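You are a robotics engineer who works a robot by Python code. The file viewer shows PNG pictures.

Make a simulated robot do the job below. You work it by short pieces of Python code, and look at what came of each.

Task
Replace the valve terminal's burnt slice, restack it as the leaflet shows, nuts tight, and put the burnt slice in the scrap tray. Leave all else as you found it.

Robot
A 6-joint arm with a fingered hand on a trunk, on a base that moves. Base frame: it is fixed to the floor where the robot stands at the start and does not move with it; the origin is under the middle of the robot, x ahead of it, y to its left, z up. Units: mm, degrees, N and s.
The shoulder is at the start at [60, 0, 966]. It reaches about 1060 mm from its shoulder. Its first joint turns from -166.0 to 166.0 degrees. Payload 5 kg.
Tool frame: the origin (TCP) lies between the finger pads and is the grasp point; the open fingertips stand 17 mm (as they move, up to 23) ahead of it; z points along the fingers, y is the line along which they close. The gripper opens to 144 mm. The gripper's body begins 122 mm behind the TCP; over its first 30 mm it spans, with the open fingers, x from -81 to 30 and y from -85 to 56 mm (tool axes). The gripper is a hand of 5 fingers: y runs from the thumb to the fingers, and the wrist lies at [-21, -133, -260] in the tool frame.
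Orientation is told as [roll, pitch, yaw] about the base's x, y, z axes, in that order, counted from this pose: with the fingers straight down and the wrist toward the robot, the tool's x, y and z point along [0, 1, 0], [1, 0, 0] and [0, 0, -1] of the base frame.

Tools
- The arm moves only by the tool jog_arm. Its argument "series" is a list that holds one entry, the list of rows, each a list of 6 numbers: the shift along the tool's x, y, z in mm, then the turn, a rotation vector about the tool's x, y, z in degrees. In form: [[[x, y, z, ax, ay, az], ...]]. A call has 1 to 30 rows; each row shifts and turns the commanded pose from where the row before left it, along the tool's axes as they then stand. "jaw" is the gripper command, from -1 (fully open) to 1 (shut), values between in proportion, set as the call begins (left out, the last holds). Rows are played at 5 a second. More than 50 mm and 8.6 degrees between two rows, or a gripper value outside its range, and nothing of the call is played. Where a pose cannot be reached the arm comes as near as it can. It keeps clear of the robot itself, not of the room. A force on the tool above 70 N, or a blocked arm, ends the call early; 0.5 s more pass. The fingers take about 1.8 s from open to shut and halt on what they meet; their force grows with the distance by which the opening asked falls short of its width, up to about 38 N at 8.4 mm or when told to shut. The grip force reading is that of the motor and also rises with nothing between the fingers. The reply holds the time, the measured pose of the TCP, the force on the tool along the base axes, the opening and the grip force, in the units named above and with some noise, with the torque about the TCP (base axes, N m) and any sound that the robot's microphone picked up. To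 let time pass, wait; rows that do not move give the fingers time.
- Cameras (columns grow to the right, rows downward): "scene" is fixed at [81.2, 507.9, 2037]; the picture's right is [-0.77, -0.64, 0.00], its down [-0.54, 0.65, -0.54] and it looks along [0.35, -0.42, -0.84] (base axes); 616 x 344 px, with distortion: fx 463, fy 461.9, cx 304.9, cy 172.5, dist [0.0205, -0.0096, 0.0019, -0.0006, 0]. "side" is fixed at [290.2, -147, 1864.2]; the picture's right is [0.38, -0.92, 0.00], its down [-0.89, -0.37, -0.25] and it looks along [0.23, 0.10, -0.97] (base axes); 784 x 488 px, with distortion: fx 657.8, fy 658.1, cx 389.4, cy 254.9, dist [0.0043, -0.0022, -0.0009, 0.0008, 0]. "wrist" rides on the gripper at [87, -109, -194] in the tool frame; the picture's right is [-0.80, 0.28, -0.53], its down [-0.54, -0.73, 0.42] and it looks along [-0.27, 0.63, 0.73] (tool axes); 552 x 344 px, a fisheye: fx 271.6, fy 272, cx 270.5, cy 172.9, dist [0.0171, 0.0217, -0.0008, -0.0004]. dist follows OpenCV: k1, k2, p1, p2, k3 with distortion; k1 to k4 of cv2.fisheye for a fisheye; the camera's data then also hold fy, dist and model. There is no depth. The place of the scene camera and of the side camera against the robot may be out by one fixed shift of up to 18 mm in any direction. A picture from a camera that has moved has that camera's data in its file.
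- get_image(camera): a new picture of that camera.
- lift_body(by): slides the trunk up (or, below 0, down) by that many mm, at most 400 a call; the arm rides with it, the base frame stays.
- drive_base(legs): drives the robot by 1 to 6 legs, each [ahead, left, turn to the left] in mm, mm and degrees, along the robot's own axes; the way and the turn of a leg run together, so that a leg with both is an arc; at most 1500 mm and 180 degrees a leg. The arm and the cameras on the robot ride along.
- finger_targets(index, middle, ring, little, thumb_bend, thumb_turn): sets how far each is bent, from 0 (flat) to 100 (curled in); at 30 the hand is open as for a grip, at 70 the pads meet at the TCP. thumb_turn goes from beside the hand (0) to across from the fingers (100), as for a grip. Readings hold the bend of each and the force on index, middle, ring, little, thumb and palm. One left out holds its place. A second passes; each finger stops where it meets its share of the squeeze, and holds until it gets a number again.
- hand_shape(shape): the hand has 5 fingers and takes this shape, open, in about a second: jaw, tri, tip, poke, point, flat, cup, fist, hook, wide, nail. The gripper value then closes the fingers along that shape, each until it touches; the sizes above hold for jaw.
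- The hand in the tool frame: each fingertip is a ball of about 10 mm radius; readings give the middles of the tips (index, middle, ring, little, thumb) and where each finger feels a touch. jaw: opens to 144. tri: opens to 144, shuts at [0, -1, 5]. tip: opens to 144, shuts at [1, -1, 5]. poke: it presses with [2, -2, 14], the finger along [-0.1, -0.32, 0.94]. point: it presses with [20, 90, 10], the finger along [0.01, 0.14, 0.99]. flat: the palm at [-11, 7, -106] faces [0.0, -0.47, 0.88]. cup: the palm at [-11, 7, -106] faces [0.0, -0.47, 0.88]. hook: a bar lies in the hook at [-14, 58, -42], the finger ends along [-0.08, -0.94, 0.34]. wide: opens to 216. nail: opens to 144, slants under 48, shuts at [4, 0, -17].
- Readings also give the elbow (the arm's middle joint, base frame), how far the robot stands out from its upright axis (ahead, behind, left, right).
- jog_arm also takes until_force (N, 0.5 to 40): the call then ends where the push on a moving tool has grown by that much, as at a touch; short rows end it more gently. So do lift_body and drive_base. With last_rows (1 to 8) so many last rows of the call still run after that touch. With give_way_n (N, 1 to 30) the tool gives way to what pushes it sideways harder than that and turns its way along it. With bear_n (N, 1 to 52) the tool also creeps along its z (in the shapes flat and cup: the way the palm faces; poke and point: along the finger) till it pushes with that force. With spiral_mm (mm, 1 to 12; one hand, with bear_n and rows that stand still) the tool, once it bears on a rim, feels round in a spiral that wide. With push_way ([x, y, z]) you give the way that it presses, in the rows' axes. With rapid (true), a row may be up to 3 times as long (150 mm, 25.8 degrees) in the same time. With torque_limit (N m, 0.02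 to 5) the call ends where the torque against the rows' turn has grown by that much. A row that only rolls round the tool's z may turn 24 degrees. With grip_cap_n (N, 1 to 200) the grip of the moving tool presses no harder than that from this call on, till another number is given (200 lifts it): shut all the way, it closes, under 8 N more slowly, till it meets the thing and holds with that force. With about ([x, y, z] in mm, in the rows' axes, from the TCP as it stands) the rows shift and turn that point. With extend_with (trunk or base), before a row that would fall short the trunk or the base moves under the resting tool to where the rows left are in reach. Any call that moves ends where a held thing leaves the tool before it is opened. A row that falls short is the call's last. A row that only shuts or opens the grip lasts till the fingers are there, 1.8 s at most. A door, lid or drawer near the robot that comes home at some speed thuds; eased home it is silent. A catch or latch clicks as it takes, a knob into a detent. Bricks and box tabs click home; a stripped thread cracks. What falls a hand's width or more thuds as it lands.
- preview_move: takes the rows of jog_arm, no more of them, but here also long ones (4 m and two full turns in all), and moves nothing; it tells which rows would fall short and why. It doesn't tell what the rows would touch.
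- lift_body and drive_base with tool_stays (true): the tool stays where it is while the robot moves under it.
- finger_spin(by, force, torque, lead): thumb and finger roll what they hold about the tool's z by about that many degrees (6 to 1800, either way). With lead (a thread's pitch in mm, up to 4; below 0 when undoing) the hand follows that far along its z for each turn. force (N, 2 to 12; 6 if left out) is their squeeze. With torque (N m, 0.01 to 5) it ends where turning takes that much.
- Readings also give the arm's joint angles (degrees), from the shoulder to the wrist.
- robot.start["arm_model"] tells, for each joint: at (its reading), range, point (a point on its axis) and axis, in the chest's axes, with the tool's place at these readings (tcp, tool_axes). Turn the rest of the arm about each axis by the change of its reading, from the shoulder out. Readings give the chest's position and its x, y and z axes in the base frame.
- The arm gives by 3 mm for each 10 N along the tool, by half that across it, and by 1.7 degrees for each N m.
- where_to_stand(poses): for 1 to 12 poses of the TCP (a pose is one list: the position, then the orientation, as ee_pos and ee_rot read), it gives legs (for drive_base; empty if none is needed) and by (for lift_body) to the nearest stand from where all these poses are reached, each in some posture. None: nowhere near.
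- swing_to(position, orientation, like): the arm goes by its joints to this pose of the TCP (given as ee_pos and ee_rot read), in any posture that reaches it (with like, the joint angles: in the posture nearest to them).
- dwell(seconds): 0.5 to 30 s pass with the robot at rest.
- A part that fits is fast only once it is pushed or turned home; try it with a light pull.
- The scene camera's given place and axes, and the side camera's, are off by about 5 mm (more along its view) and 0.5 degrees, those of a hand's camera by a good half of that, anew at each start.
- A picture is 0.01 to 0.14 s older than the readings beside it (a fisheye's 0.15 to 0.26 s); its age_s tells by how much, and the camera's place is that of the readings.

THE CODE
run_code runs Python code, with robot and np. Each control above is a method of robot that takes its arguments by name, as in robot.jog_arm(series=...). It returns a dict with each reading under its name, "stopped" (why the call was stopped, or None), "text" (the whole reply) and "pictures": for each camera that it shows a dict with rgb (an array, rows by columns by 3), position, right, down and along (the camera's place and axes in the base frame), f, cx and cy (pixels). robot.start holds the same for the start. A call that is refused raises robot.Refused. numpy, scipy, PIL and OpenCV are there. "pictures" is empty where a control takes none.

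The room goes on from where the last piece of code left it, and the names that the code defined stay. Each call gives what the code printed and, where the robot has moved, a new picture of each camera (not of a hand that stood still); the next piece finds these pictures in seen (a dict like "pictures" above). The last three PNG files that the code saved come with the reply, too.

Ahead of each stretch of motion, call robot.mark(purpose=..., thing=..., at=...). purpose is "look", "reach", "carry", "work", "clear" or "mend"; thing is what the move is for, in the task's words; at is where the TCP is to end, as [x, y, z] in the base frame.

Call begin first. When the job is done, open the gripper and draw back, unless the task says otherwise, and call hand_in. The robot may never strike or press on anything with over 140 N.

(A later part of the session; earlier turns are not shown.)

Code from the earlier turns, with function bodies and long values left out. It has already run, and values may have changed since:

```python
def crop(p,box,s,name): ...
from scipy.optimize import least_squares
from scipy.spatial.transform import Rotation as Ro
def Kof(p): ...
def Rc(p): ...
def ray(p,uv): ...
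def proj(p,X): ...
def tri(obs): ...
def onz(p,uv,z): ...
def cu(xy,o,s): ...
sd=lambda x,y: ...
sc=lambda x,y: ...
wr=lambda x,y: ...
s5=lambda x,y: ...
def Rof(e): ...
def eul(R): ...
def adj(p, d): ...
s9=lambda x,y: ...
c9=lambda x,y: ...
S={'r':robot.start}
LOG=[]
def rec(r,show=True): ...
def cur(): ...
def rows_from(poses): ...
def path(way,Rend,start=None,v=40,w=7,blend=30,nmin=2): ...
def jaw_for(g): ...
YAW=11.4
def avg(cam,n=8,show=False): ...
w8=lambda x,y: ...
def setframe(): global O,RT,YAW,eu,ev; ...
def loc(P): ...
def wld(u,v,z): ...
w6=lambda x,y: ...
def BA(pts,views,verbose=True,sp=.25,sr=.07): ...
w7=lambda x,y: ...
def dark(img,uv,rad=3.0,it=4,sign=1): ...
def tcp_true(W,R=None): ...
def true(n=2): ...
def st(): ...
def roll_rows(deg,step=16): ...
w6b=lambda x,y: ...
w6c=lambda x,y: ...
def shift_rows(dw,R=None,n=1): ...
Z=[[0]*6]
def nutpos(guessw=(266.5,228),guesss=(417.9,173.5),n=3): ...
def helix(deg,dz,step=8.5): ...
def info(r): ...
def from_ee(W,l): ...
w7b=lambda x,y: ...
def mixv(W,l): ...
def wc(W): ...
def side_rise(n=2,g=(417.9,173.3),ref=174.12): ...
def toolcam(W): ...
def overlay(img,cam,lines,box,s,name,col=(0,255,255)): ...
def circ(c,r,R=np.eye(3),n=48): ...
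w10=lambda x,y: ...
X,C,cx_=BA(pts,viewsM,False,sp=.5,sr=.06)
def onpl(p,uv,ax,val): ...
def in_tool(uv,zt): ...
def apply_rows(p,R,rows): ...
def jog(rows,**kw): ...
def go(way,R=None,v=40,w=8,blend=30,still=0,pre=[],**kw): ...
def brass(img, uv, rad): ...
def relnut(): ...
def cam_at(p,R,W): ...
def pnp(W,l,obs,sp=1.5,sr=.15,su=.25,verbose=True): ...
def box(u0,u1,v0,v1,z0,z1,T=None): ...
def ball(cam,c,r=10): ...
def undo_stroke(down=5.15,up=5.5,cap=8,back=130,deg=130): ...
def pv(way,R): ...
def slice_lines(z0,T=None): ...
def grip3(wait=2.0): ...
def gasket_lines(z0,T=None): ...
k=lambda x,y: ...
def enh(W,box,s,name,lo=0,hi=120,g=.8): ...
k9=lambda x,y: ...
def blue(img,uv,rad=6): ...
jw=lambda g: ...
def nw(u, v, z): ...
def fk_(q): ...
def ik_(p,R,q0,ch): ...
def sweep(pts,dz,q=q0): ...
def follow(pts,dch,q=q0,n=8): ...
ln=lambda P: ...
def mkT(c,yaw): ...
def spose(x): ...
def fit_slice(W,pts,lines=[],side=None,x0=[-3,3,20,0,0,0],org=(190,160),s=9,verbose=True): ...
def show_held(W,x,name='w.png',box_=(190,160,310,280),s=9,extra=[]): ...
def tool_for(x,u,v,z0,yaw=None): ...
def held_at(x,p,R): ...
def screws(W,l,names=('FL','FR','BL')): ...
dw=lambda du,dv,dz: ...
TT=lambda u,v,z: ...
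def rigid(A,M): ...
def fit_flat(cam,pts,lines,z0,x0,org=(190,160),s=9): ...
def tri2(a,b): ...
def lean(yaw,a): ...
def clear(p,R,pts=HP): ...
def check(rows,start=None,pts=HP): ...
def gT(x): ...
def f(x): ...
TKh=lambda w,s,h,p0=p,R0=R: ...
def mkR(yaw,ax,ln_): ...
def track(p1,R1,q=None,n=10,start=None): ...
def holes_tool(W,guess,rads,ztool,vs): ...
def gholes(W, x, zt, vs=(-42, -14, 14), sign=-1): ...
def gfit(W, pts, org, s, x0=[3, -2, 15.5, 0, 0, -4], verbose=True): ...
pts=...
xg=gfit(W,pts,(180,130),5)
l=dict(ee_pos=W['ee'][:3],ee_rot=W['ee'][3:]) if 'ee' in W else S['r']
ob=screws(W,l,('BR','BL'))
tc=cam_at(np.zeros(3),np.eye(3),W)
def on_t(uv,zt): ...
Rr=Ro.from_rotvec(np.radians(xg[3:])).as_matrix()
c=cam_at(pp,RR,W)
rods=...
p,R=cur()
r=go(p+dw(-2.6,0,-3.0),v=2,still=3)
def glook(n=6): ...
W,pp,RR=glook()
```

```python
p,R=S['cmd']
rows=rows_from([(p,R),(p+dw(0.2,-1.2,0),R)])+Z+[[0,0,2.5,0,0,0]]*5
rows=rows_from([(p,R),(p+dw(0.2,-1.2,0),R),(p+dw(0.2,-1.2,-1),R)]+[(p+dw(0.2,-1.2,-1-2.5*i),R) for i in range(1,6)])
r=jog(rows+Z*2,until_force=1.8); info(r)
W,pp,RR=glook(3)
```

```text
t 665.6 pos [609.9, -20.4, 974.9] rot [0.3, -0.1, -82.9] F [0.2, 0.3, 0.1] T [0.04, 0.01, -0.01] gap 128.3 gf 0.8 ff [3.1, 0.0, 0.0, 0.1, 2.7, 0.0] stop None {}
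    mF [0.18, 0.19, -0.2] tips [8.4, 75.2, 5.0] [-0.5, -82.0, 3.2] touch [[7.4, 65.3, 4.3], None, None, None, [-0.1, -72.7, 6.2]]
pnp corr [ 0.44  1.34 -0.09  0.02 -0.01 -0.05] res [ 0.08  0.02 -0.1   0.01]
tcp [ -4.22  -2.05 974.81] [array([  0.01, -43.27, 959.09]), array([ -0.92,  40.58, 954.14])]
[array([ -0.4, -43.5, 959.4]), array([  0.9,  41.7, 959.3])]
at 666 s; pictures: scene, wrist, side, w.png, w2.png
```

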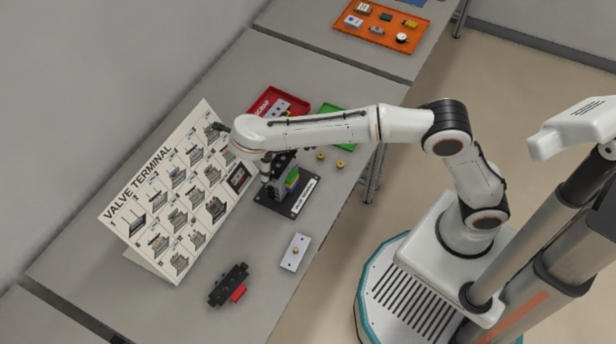

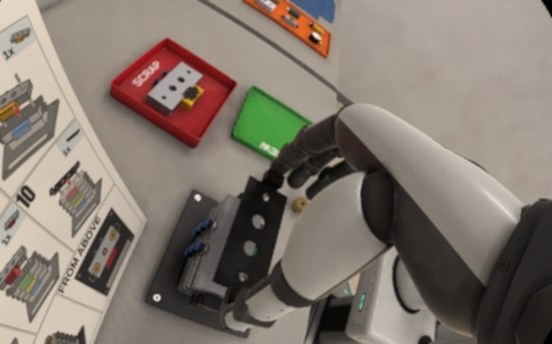

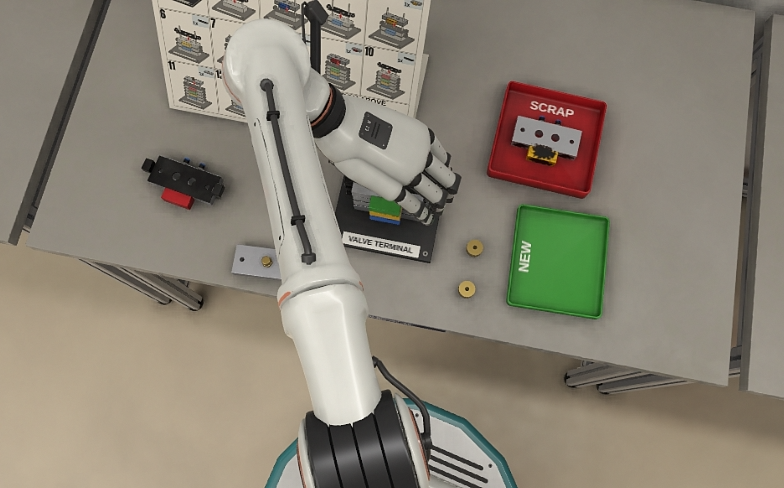

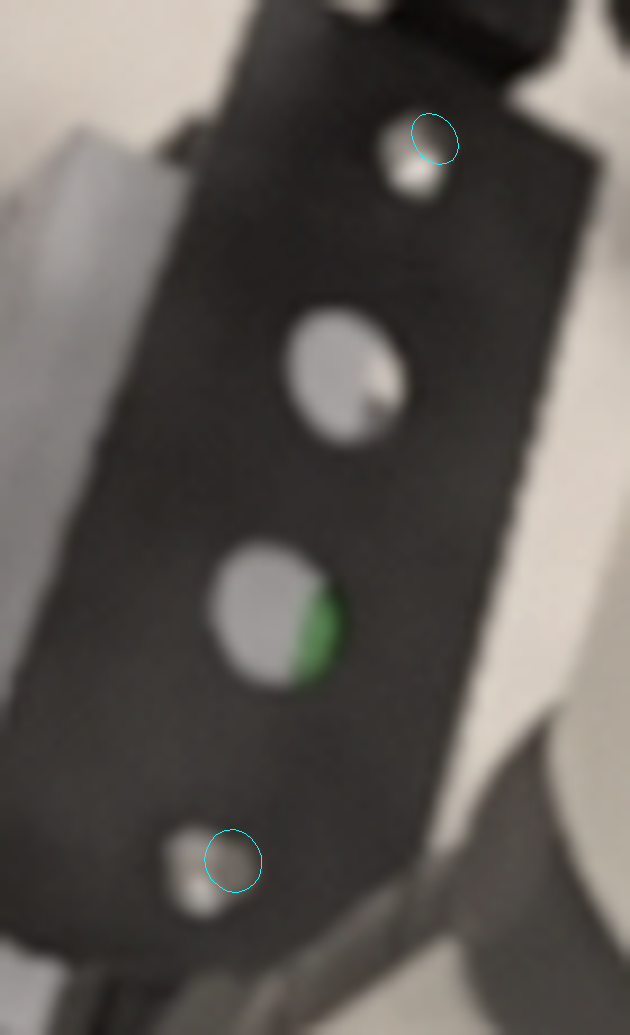

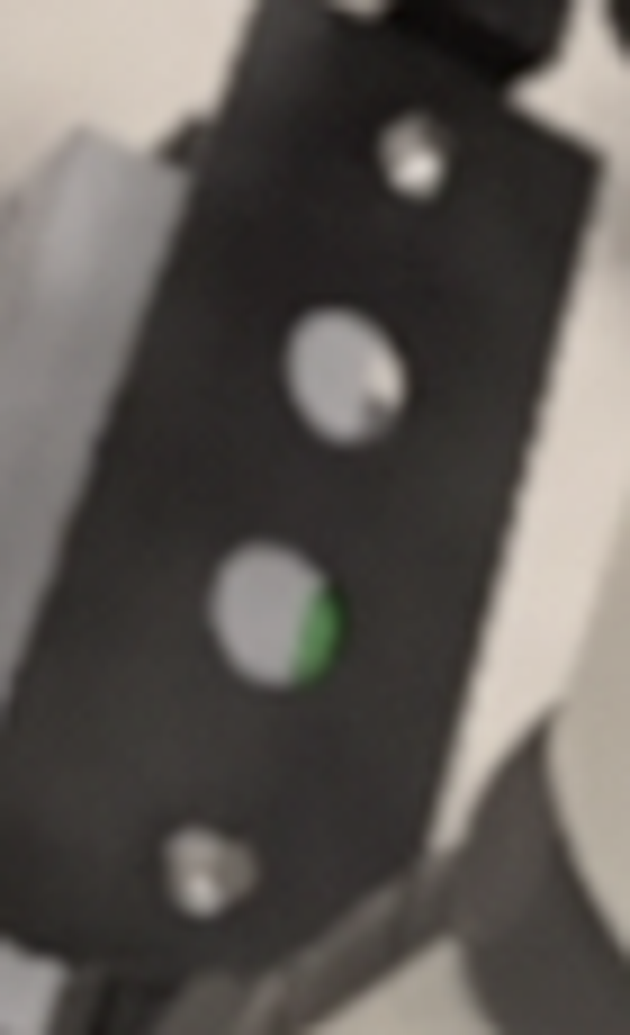

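```python
p,R=S['cmd']
zs=[-3,-8,-13,-18,-23,-28,-33,-37,-39.5,-41.5,-42.5]
rows=rows_from([(p,R)]+[(p+dw(0,0.3*min(1,-z/10),z),R) for z in zs])
r=jog(rows+Z*2,until_force=2.0); info(r)
W=avg('wrist',3); enh(W,(140,150,360,340),5,'w.png',0,200)
```

```text
t 668.4 pos [609.4, -19.3, 933.3] rot [0.0, 0.3, -83.2] F [0.9, -0.3, 0.4] T [0.05, -0.04, 0.01] gap 128.3 gf 0.5 ff [3.1, 0.1, 0.0, 0.0, 3.0, 0.0] stop None {}
    mF [0.9, 0.45, 0.72] tips [8.9, 75.1, 4.7] [-0.5, -82.0, 3.2] touch [[7.7, 66.3, 4.2], None, None, None, [0.2, -72.8, 5.9]]
at 668 s; pictures: scene, wrist, side, w.png
```

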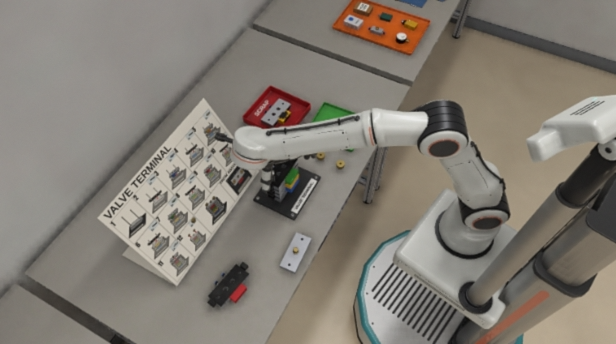

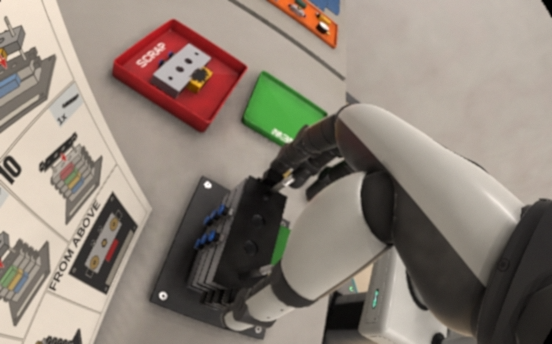

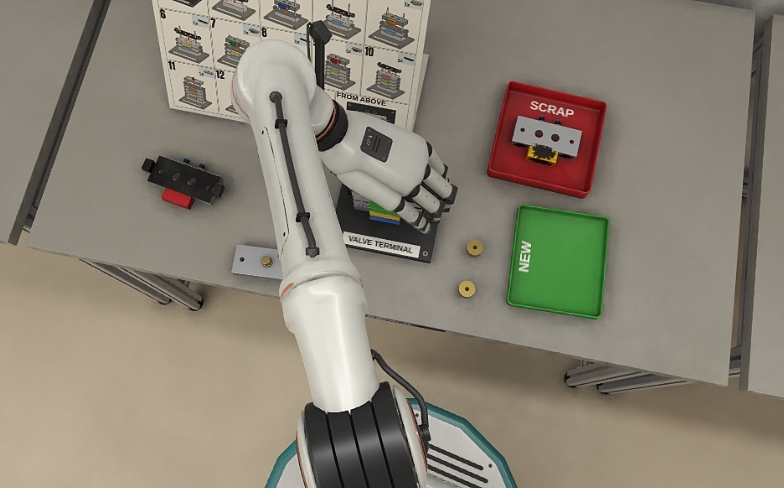

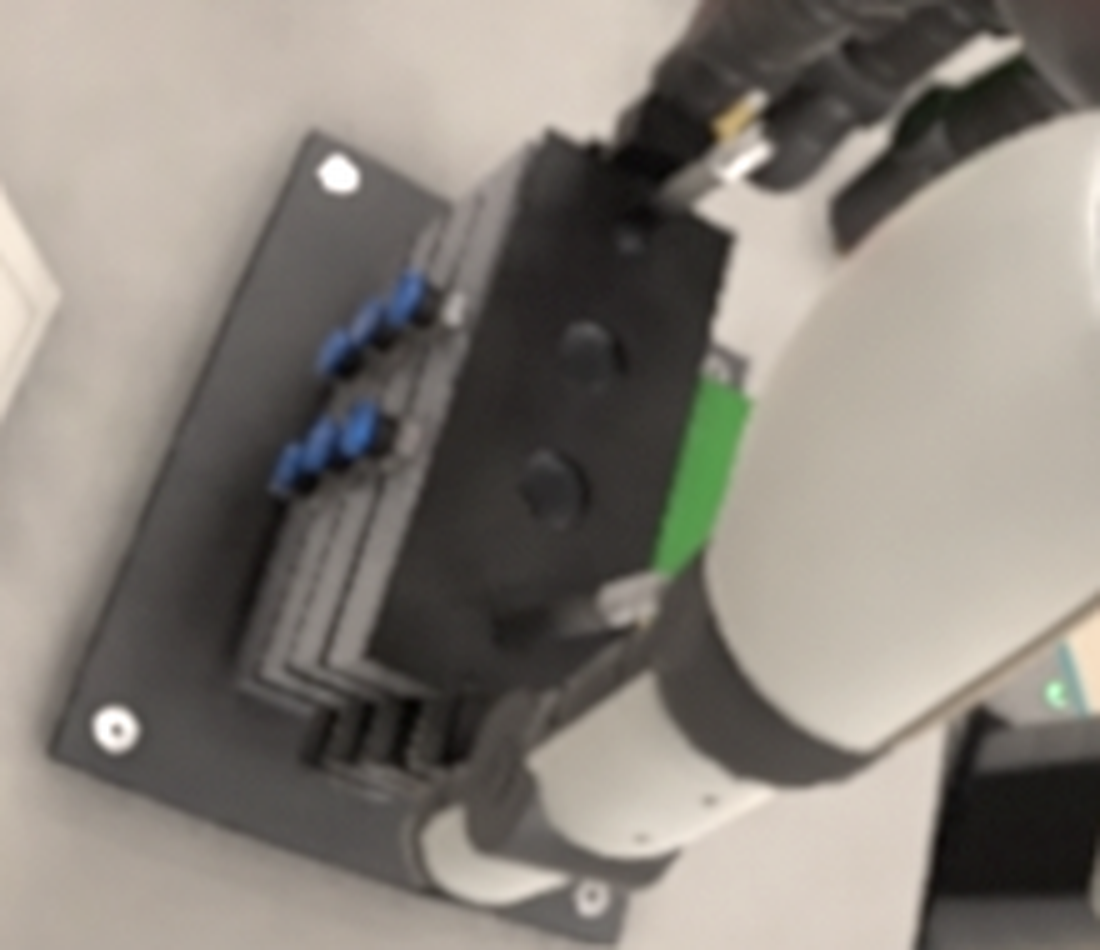

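```python
Sd=avg('side',8); Sc=avg('scene',8)
T=mkT(wld(-32.7,339.7,0),YAW-8.5)
a=(np.clip(Sd['rgb']/170.,0,1)**.8*255).astype(np.uint8)
overlay(a,C['side'],slice_lines(820,T)+[(L,(255,255,0)) for L in gasket_lines(839,T)],(132,140,232,220),10,'s.png')
crop(a,(132,140,232,220),10,'s2.png')
a=(np.clip(Sc['rgb']/170.,0,1)**.8*255).astype(np.uint8)
overlay(a,C['scene'],slice_lines(820,T)+[(L,(255,255,0)) for L in gasket_lines(839,T)],(195,252,265,317),12,'c.png')
```

```text
at 668 s; pictures: s.png, s2.png, c.png
```

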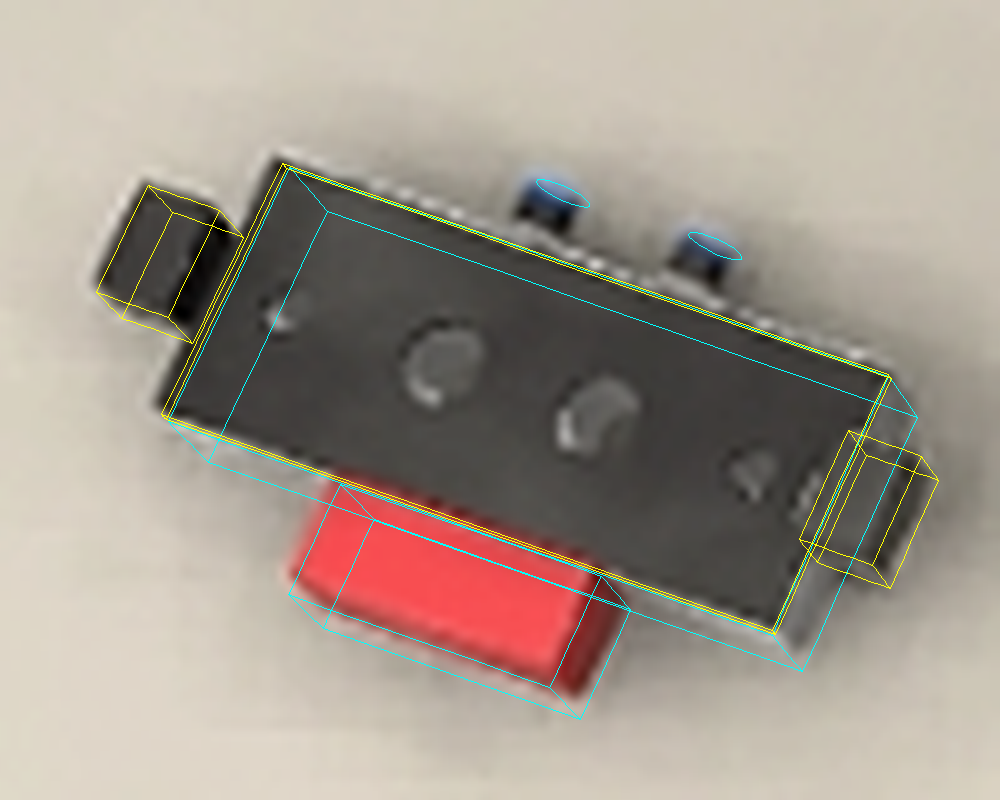

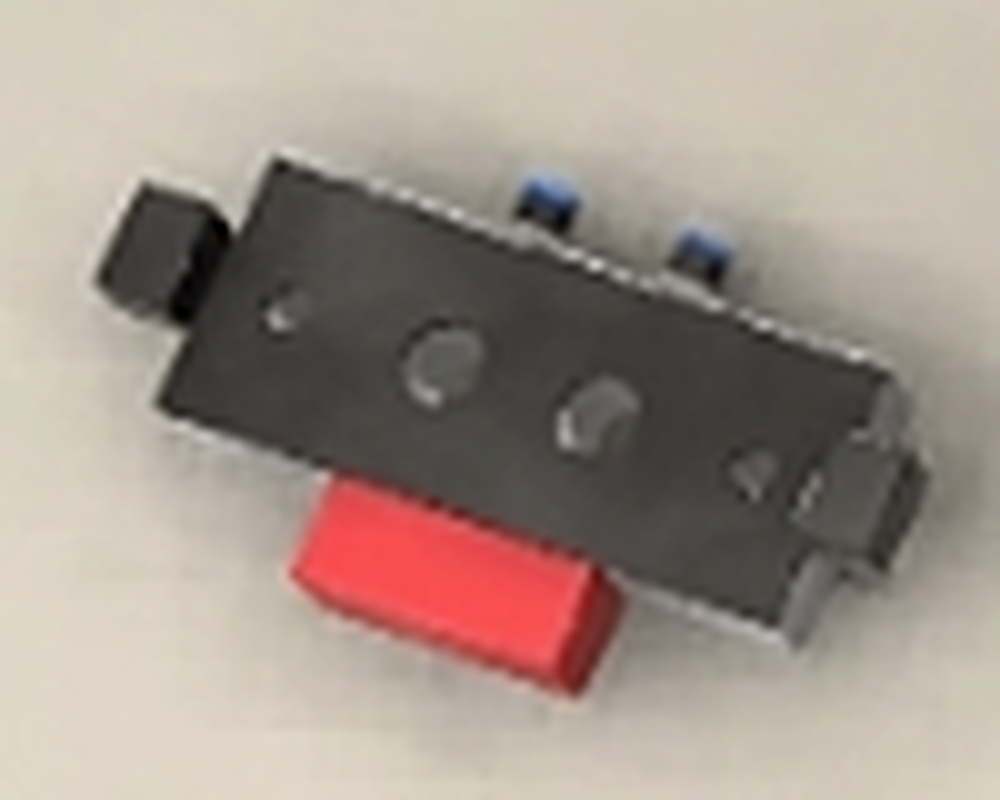

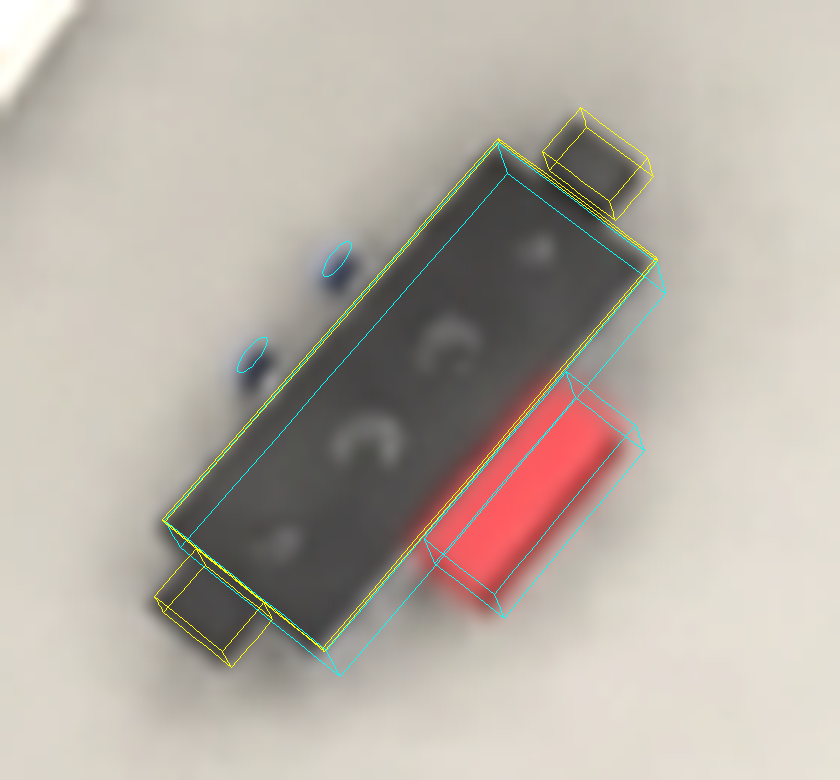

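```python
S['cmd']=cur(); p,R=cur(); l0=loc(p)
cG=wld(-32,340.5,0); aG=-8.5
RK=Rof([0,0,YAW+aG-93.2])
hov=cG-RK@[4.5,0,0]+[0,0,880]
pre=Z*3
way=[wld(l0[0]-4,l0[1],1004),wld(-30,190,1004),hov+[0,0,40],hov]
rows=path(way,RK,start=S['cmd'],v=32,w=5,blend=[22,70,40])
print(len(rows)); check(rows)
print(robot.preview_move(series=[rows])['text'][:200])
pq,Rq=S['cmd']
for row in rows:
    pq,Rq=apply_rows(pq,Rq,[row]); print(np.round(loc(pq)),end=' ')
```

```text
18
{'leaflet': (112.7, (0, -91, -2), 17), 'rods': (27.4, (9, 90, 0), 4), 'stack': (28.3, (-16, 90, 2), 0), 'fit': (75.7, (0, -91, -2), 0), 'table': (47.0, (-16, 90, 2), 17)}
would fall short: row 10, 11, 12, 13, 14, 15 (row 10: joint 5 at its end (1 is at the shoulder); short by 20.0 mm and 1.0 degrees; no clear posture reaches the last pose from here; it does with the ba
[ -6.  -2. 942.] [ -7.  -2. 962.] [ -9.  -1. 991.] [ -12.   21. 1004.] [ -15.   50. 1004.] [ -18.   78. 1004.] [ -21.  107. 1004.] [ -24.  135. 1004.] [ -27.  164. 1001.] [-29. 192. 994.] [-31. 219. 985.] [-32. 245. 973.] [-33. 270. 960.] [-34. 295. 946.] [-35. 319. 931.] [-36. 337. 908.] [-36. 341. 889.] [-36. 341. 880.]
at 668 s; pictures: scene, wrist, side
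```

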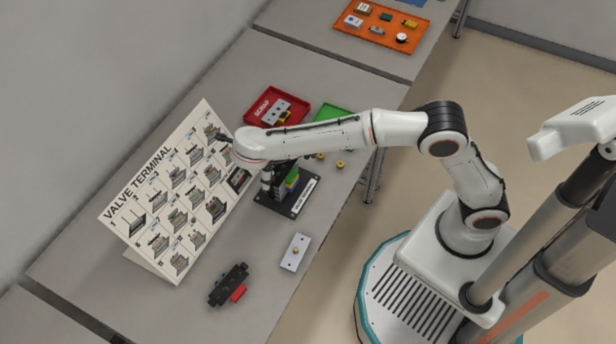

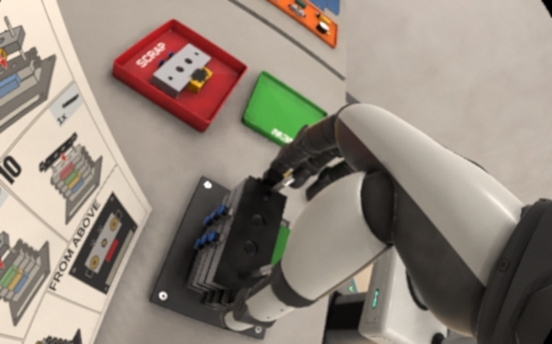

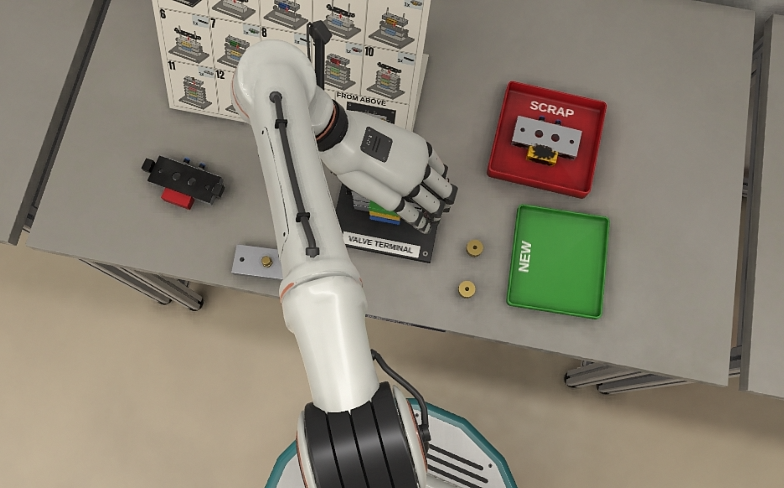

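```python
print(robot.preview_move(series=[rows])['text'])
print(S['r']['joint angles'],S['r']['chest position'],S['r']['trunk travel left (down, up)'],S['r']['robot x, y, heading'])
print(robot.start['arm_model'])
```

```text
would fall short: row 10, 11, 12, 13, 14, 15 (row 10: joint 5 at its end (1 is at the shoulder); short by 20.0 mm and 1.0 degrees; no clear posture reaches the last pose from here; it does with the base 71.0 mm ahead and 71.0 to the left and the trunk moved by 150.0; it does with the tool turned by [30.0, 0.0, 0.0] degrees about the base axes; with extend_with the robot looks for a place from which the rows are in reach)
fingertips at the last pose, as now bent (base frame): [[521.0, 237.0, 874.0], [496.0, 239.0, 874.0], [473.0, 244.0, 879.0], [451.0, 244.0, 900.0], [513.0, 394.0, 876.0]]
[-38.1, 24.3, 0.0, 82.0, -69.3, 115.6, 86.2] [51.9, -251.8, 966.1] [-375.0, 215.0] [51.7, -255.0, -0.2]
{'at': [68.14, -1.39, 0.0, 93.58, 8.83, 89.67, -99.97], 'range': [[-164.0, 164.0], [-84.0, 118.0], [0.0, 0.0], [2.0, 147.0], [-164.0, 164.0], [-164.0, 164.0], [-172.0, 172.0]], 'point': [[59.9, 0.4, -171.4], [59.9, 0.5, 0.3], [58.9, 3.0, 106.3], [71.2, -27.6, 354.8], [120.6, -150.8, 389.0], [224.4, -409.5, 378.5], [266.5, -409.5, 322.6]], 'axis': [[0.0001, -0.0006, -1.0], [0.9281, 0.3723, -0.0001], [0.0, 0.0, 0.0], [0.9281, 0.3723, -0.0001], [0.3721, -0.9274, -0.0377], [0.9821, -0.1499, 0.114], [0.6019, -0.0006, -0.7986]], 'slides': [False, False, False, False, False, False, False], 'tcp': [357.7, -388.4, 118.3], 'tool_axes': [[0.0, 1.0, -0.0007], [1.0, 0.0, 0.0001], [0.0001, -0.0007, -1.0]]}
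at 668 s; pictures: scene, wrist, side
```

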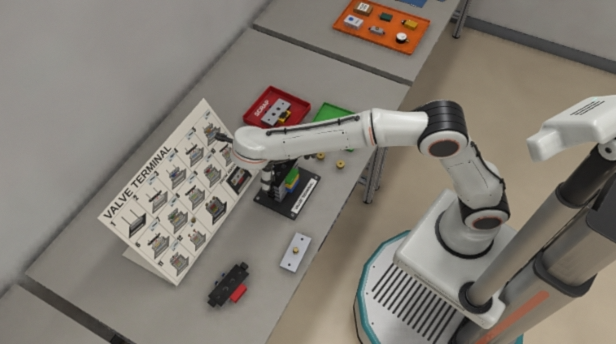

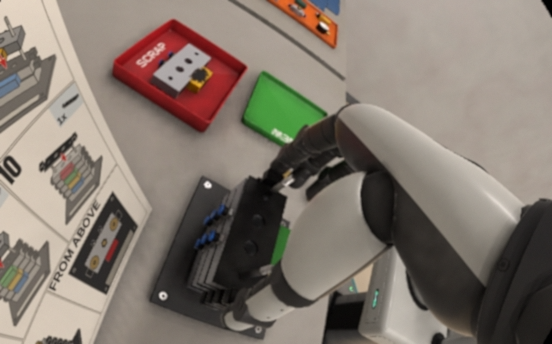

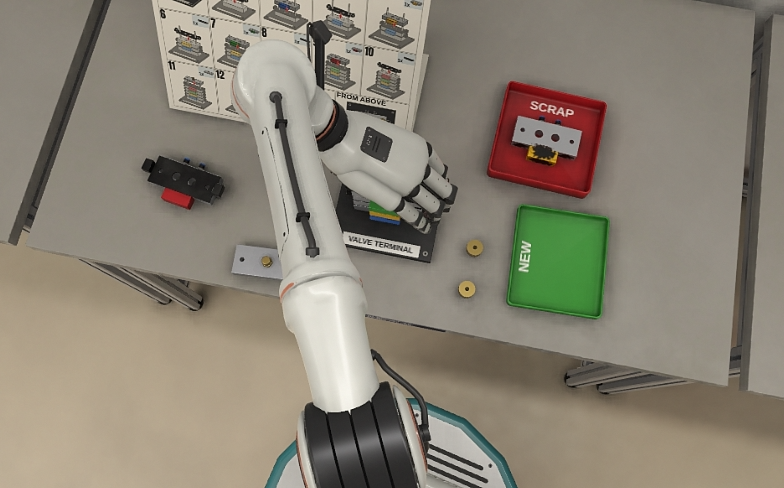

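```python
RK2=Rof([0,0,YAW+aG+86.8])
hov2=cG-RK2@[4.5,0,0]+[0,0,880]
Rm=Rof([0,0,0])
pA=wld(l0[0]-4,l0[1],1004)
P=[S['cmd'],(pA,S['cmd'][1]),(wld(-30,170,1000),Rm),(hov2+[0,0,40],RK2),(hov2-[0,0,31],RK2),(hov2,RK2),(hov2,Rof([0,0,YAW+aG])),(hov2-[0,0,43],Rof([0,0,YAW+aG]))]
print(robot.preview_move(series=[rows_from(P)])['text'][:600])
qn=np.array(S['r']['joint angles']); ch=np.array(S['r']['chest position'])
q=qn
for a,b in zip(P[:-1],P[1:]):
    q,e=track(b[0],b[1],q=q,start=a); print(q,e)
```

```text
every row is in reach
fingertips at the last pose, as now bent (base frame): [[596.0, 324.0, 831.0], [595.0, 299.0, 831.0], [591.0, 276.0, 836.0], [592.0, 254.0, 857.0], [440.0, 308.0, 833.0]]
[-38.  22.   0.  75. -77. 127.  75.] 0.0
[-51.   6.   0.  97. -52.  66.  47.] 0.0
[-45.  28.   0.  78.  18.  59. -77.] 0.0
[-45.  32.   0.  83.  25.  51. -81.] 0.0
[-45.  30.   0.  81.  21.  54. -79.] 0.0
[-63.  29.   0.  83. -57.  64.  62.] 0.0
[-63.  31.   0.  85. -58.  59.  68.] 0.0
at 668 s; pictures: scene, wrist, side
```

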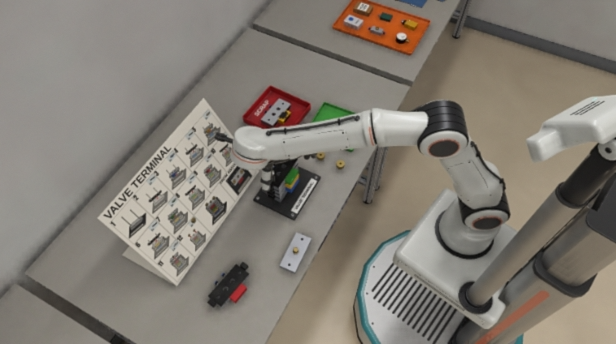

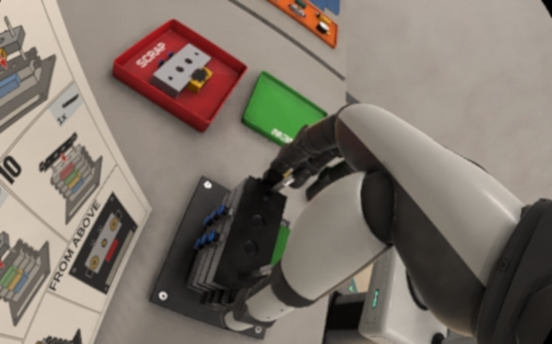

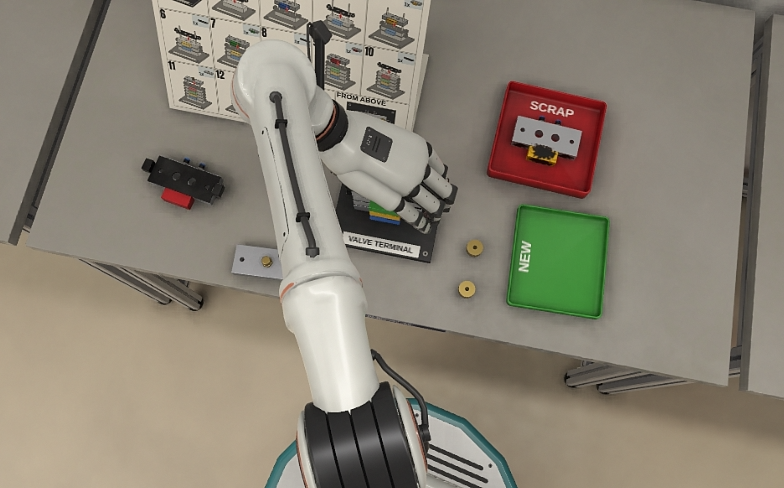

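```python
S['cmd']=cur()
pre=Z*2+[[0,0,-8,0,0,0],[0,0,-22,0,0,0],[0,0,-28,0,0,0]]
st=apply_rows(*S['cmd'],pre)
way=[wld(l0[0]-6,l0[1]+10,1012),wld(-35,190,1000),hov2+[0,0,35],hov2]
rows=pre+path(way,RK2,start=st,v=32,w=8.3,blend=[15,70,35])
print(len(rows),max(np.linalg.norm(r_[3:]) for r_ in rows)); check(rows)
t_=robot.preview_move(series=[rows])['text']; print(t_[:100])
print(eul(apply_rows(*S['cmd'],rows[:17])[1]))
if len(rows)<=30 and t_.startswith('every'):
    robot.mark(purpose='reach',thing='gasket on the red slice',at=[float(x) for x in hov2-[0,0,30]])
    r=jog(rows,jaw=jw(160)); info(r)
    W=avg('wrist',4); crop(W,(0,0,552,344),2,'w.png')
    Sd=avg('side',4); crop(Sd,(320,140,460,270),7,'s.png')
```

```text
29 7.8582622203861066
{'leaflet': (70.9, (-61, 87, -32), 28), 'rods': (24.3, (5, -75, -65), 0), 'stack': (21.4, (-16, 90, 2), 0), 'fit': (70.8, (0, -91, -2), 0), 'table': (47.0, (-16, 90, 2), 28)}
every row is in reach
fingertips at the last pose, as now bent (base frame): [[513.0, 387.0, 874.0],
[0.14 0.15 3.24]
t 675.8 pos [521.9, 310.7, 878.8] rot [-0.1, 0.1, 89.5] F [0.0, -1.0, 0.1] T [0.01, 0.04, -0.02] gap 156.5 gf 0.0 ff [0.0, 0.0, 0.0, 0.0, 0.1, 0.0] stop None {}
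    mF None tips [7.5, 86.2, 2.0] [0.1, -91.2, -1.7] touch None
at 676 s; pictures: scene, wrist, side, w.png, s.png
```

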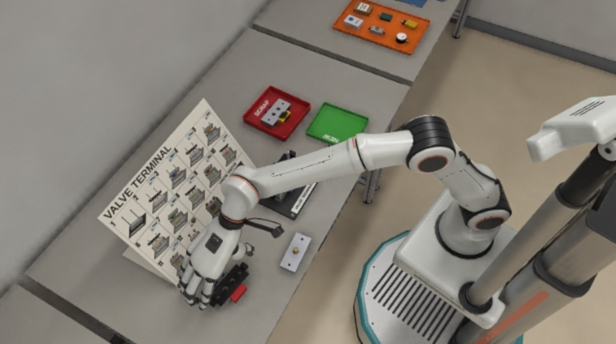

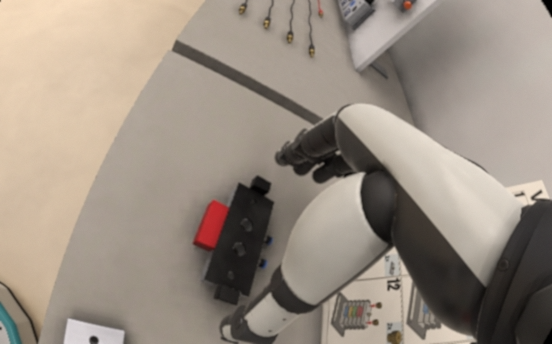

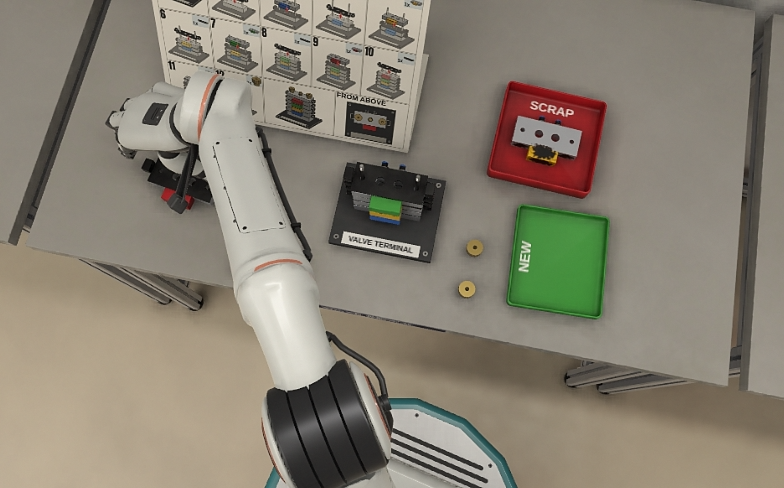

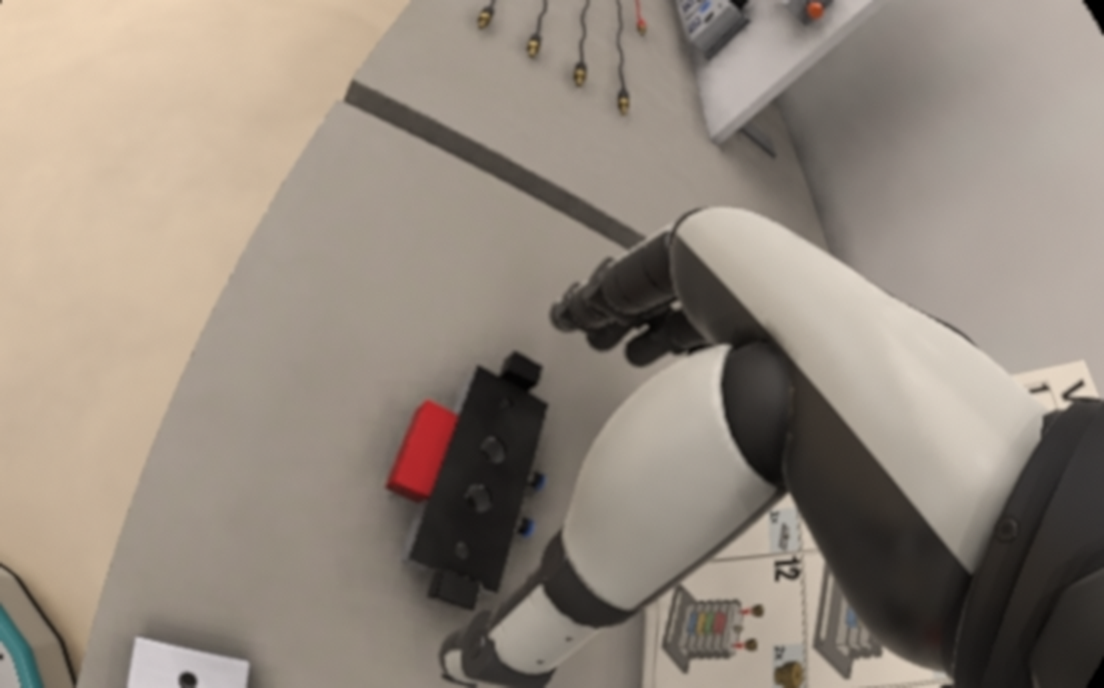

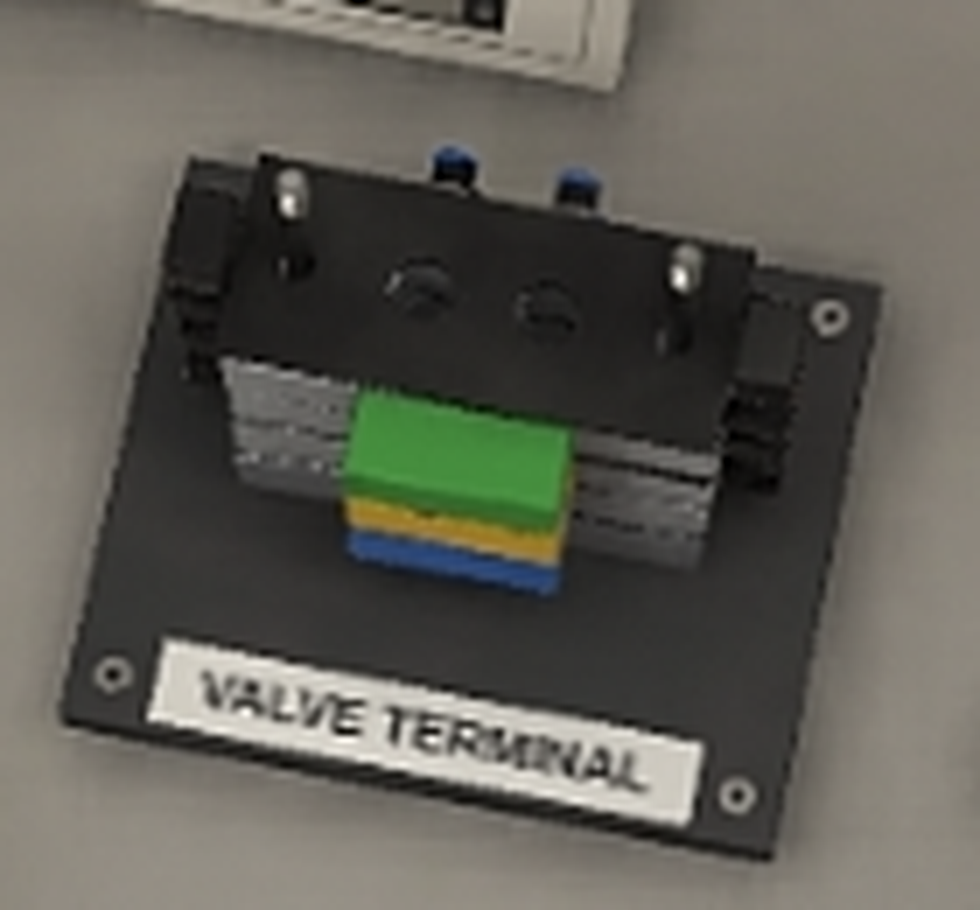

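```python
W=avg('wrist',8)
enh(W,(185,165,285,315),7,'w.png',0,130)
zt=cur()[0][2]-841
print(zt,gholes(W,[4.5,0,3.2],zt,vs=(-14,14)))
```

```text
37.799999999999955 (array([5.59, 1.04, 3.58]), np.float64(0.9706833716024548), array([[  6.44,  14.61,  37.8 ],
       [  4.74, -12.52,  37.8 ]]))
at 676 s; pictures: w.png
```

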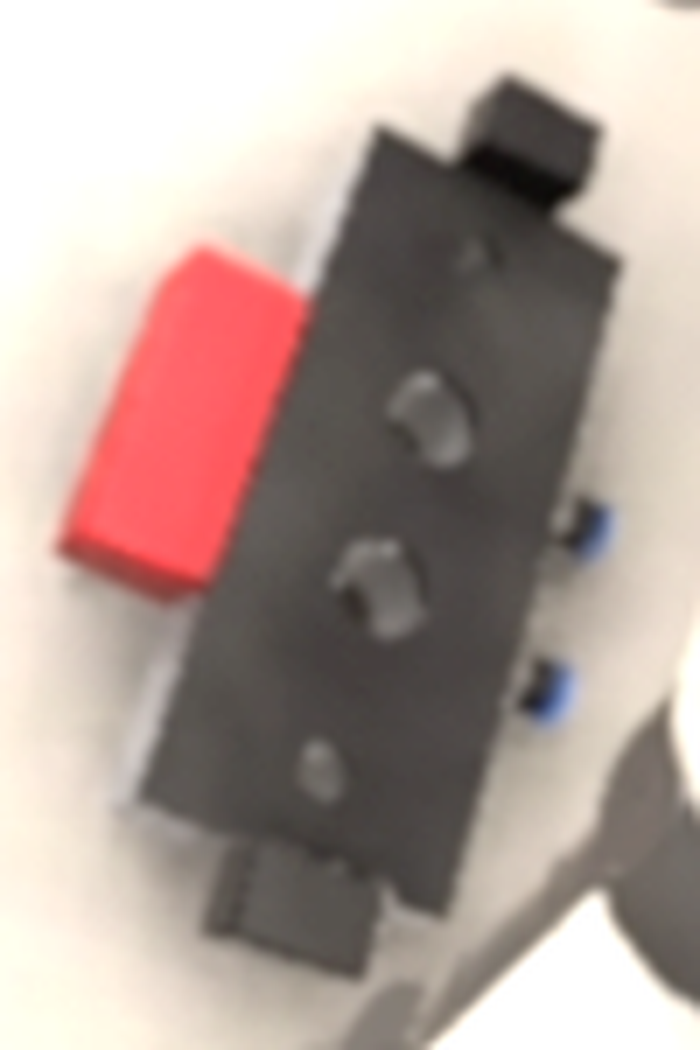

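```python
tc=cam_at(np.zeros(3),np.eye(3),W)
def lfit(pts,org,s,x0,fixz=None):
    P=np.array([a for a,_ in pts],float); U=np.array([cu(b,org,s) for _,b in pts])
    def f(x):
        Rr=Ro.from_euler('z',-x[3],degrees=True).as_matrix(); e=(proj(tc,P@Rr.T+x[:3])-U).ravel()
        return e if fixz is None else np.r_[e,(x[2]-fixz)*10]
    sol=least_squares(f,x0); print('x',sol.x,'res',np.round(sol.fun,1)); return sol.x
gp=[((23.7,55,0),(377,122)),((-23.7,55,0),(624,262)),((-23.7,-55,0),(447,918)),((23.7,-55,0),(137,795))]
xg5=lfit(gp,(185,165),7,[4,0,38,3])
xg5=lfit(gp,(185,165),7,[4,0,38,3],fixz=38.5)
def tl(x):
    Rr=Ro.from_euler('z',-x[3],degrees=True).as_matrix()
    return lambda u,v,z: Rr@np.array([-u,v,-z])+x[:3]
T=tl(xg5)
circ=lambda T,v,r_,z: np.array([T(r_*np.cos(t),v+r_*np.sin(t),z) for t in np.linspace(0,6.3,30)])
a=(np.clip(W['rgb']/130.,0,1)**.8*255).astype(np.uint8)
overlay(a,tc,slice_lines(-21,T)+[(L,(255,255,0)) for L in gasket_lines(-2,T)+[circ(T,v,r_,0) for v,r_ in((42,4),(-42,4),(14,7),(-14,7))]],(185,165,285,315),8,'w.png')
```

```text
x [ 5.22  1.46 38.91  4.13] res [-0.1  0.2  0.1 -0.1  0.2  0.  -0.2 -0.1]
x [ 5.35  1.3  38.5   4.12] res [-0.1  0.1  0.1 -0.1  0.2  0.1 -0.2 -0.1  0. ]
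at 676 s; pictures: w.png
```

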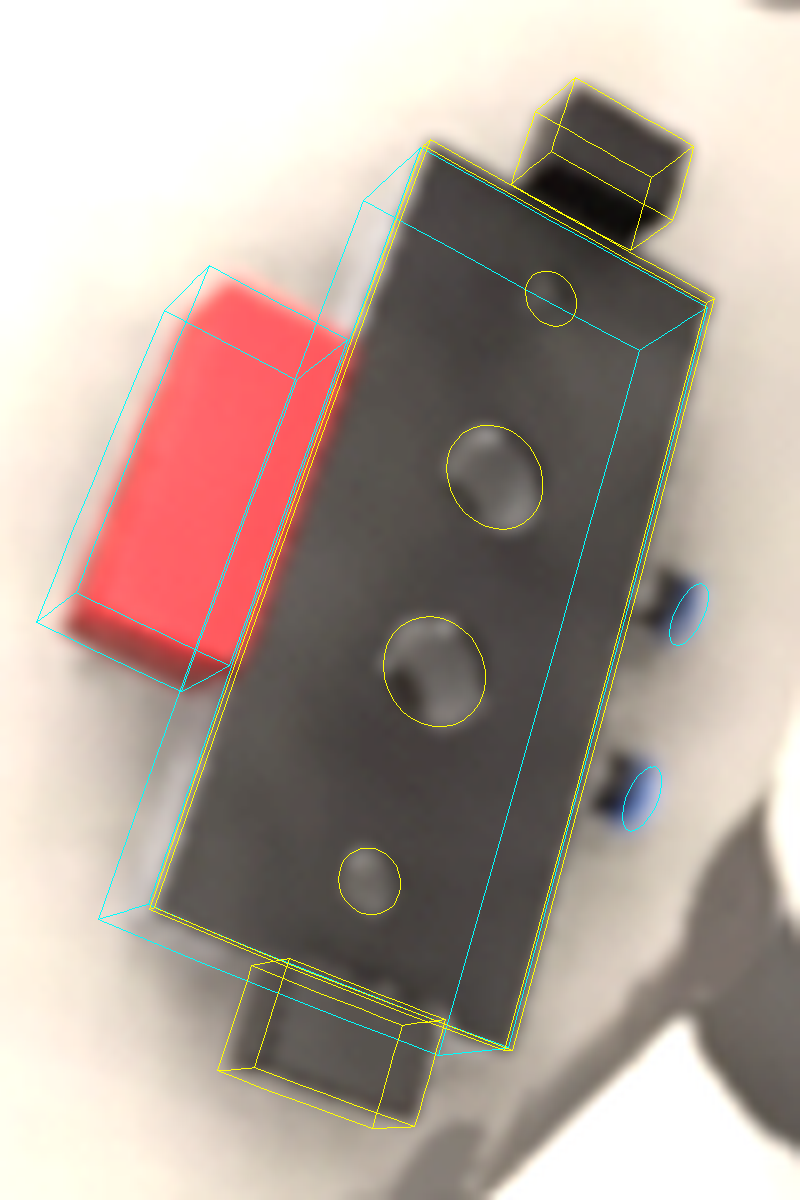

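```python
S['cmd']=cur(); p,R=cur()
tgt=p+R@[1.3,3.6,29.3]
robot.mark(purpose='reach',thing='gasket on the red slice',at=[float(x) for x in tgt])
r=go([p+R@[1.3,3.6,12],tgt],v=9,blend=8,still=2,jaw=jw(152)); info(r)
W=avg('wrist',6); enh(W,(195,155,305,320),7,'w.png',0,130)
```

```text
t 678.1 pos [520.9, 315.0, 849.6] rot [-0.1, 0.0, 89.8] F [0.6, 0.2, -0.6] T [0.03, -0.02, 0.0] gap 149.5 gf 0.1 ff [0.1, 0.1, 0.0, 0.1, 0.2, 0.0] stop None {}
    mF [-0.21, -0.43, -0.01] tips [7.6, 76.8, 6.5] [-0.3, -86.6, 0.2] touch None
at 678 s; pictures: scene, wrist, side, w.png
```

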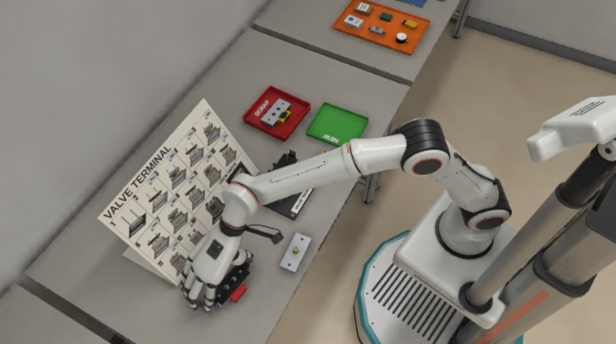

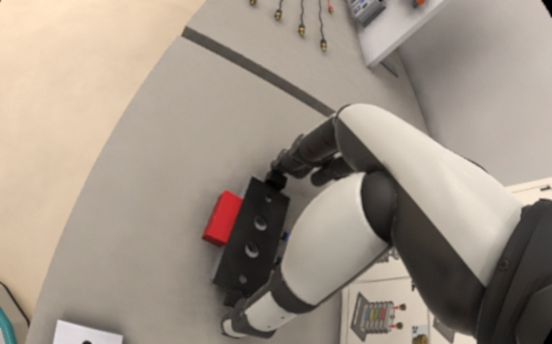

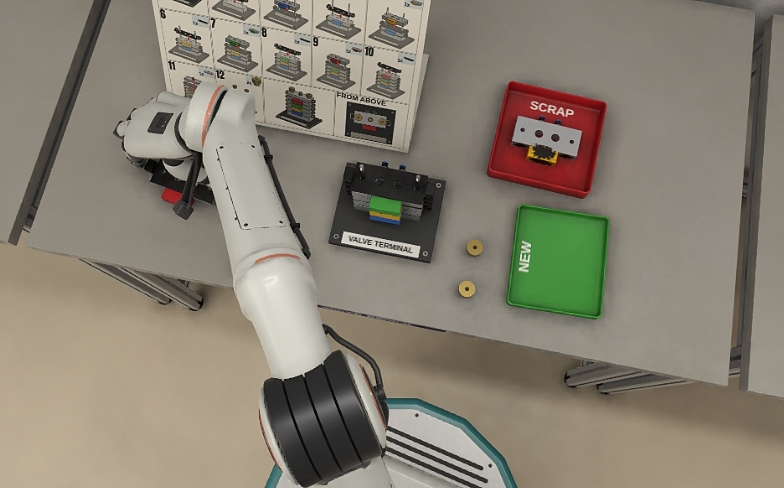

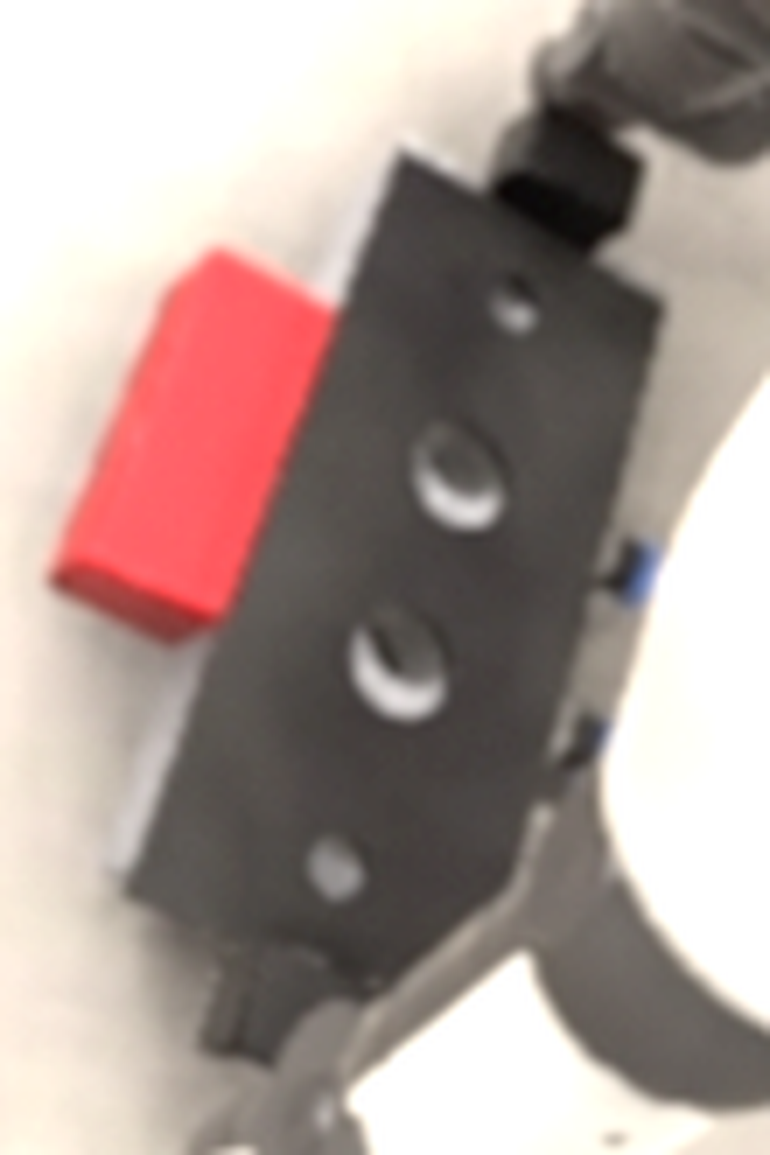

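```python
r=jog(Z*5,jaw=jw(134),grip_cap_n=6); info(r)
W=avg('wrist',8); enh(W,(195,155,305,320),7,'w.png',0,130)
```

```text
t 679.8 pos [522.2, 314.7, 851.0] rot [-0.1, 0.0, 89.8] F [-0.3, 0.9, 3.2] T [-0.05, 0.03, -0.04] gap 135.6 gf 5.6 ff [8.4, 0.0, 0.0, 0.1, 8.6, 0.1] stop None {}
    mF [-0.08, 0.06, 1.29] tips [8.5, 74.7, 7.2] [0.3, -84.6, 2.0] touch [[9.5, 64.4, -0.3], None, None, None, [0.0, -76.8, -0.2]]
at 680 s; pictures: scene, wrist, side, w.png
```

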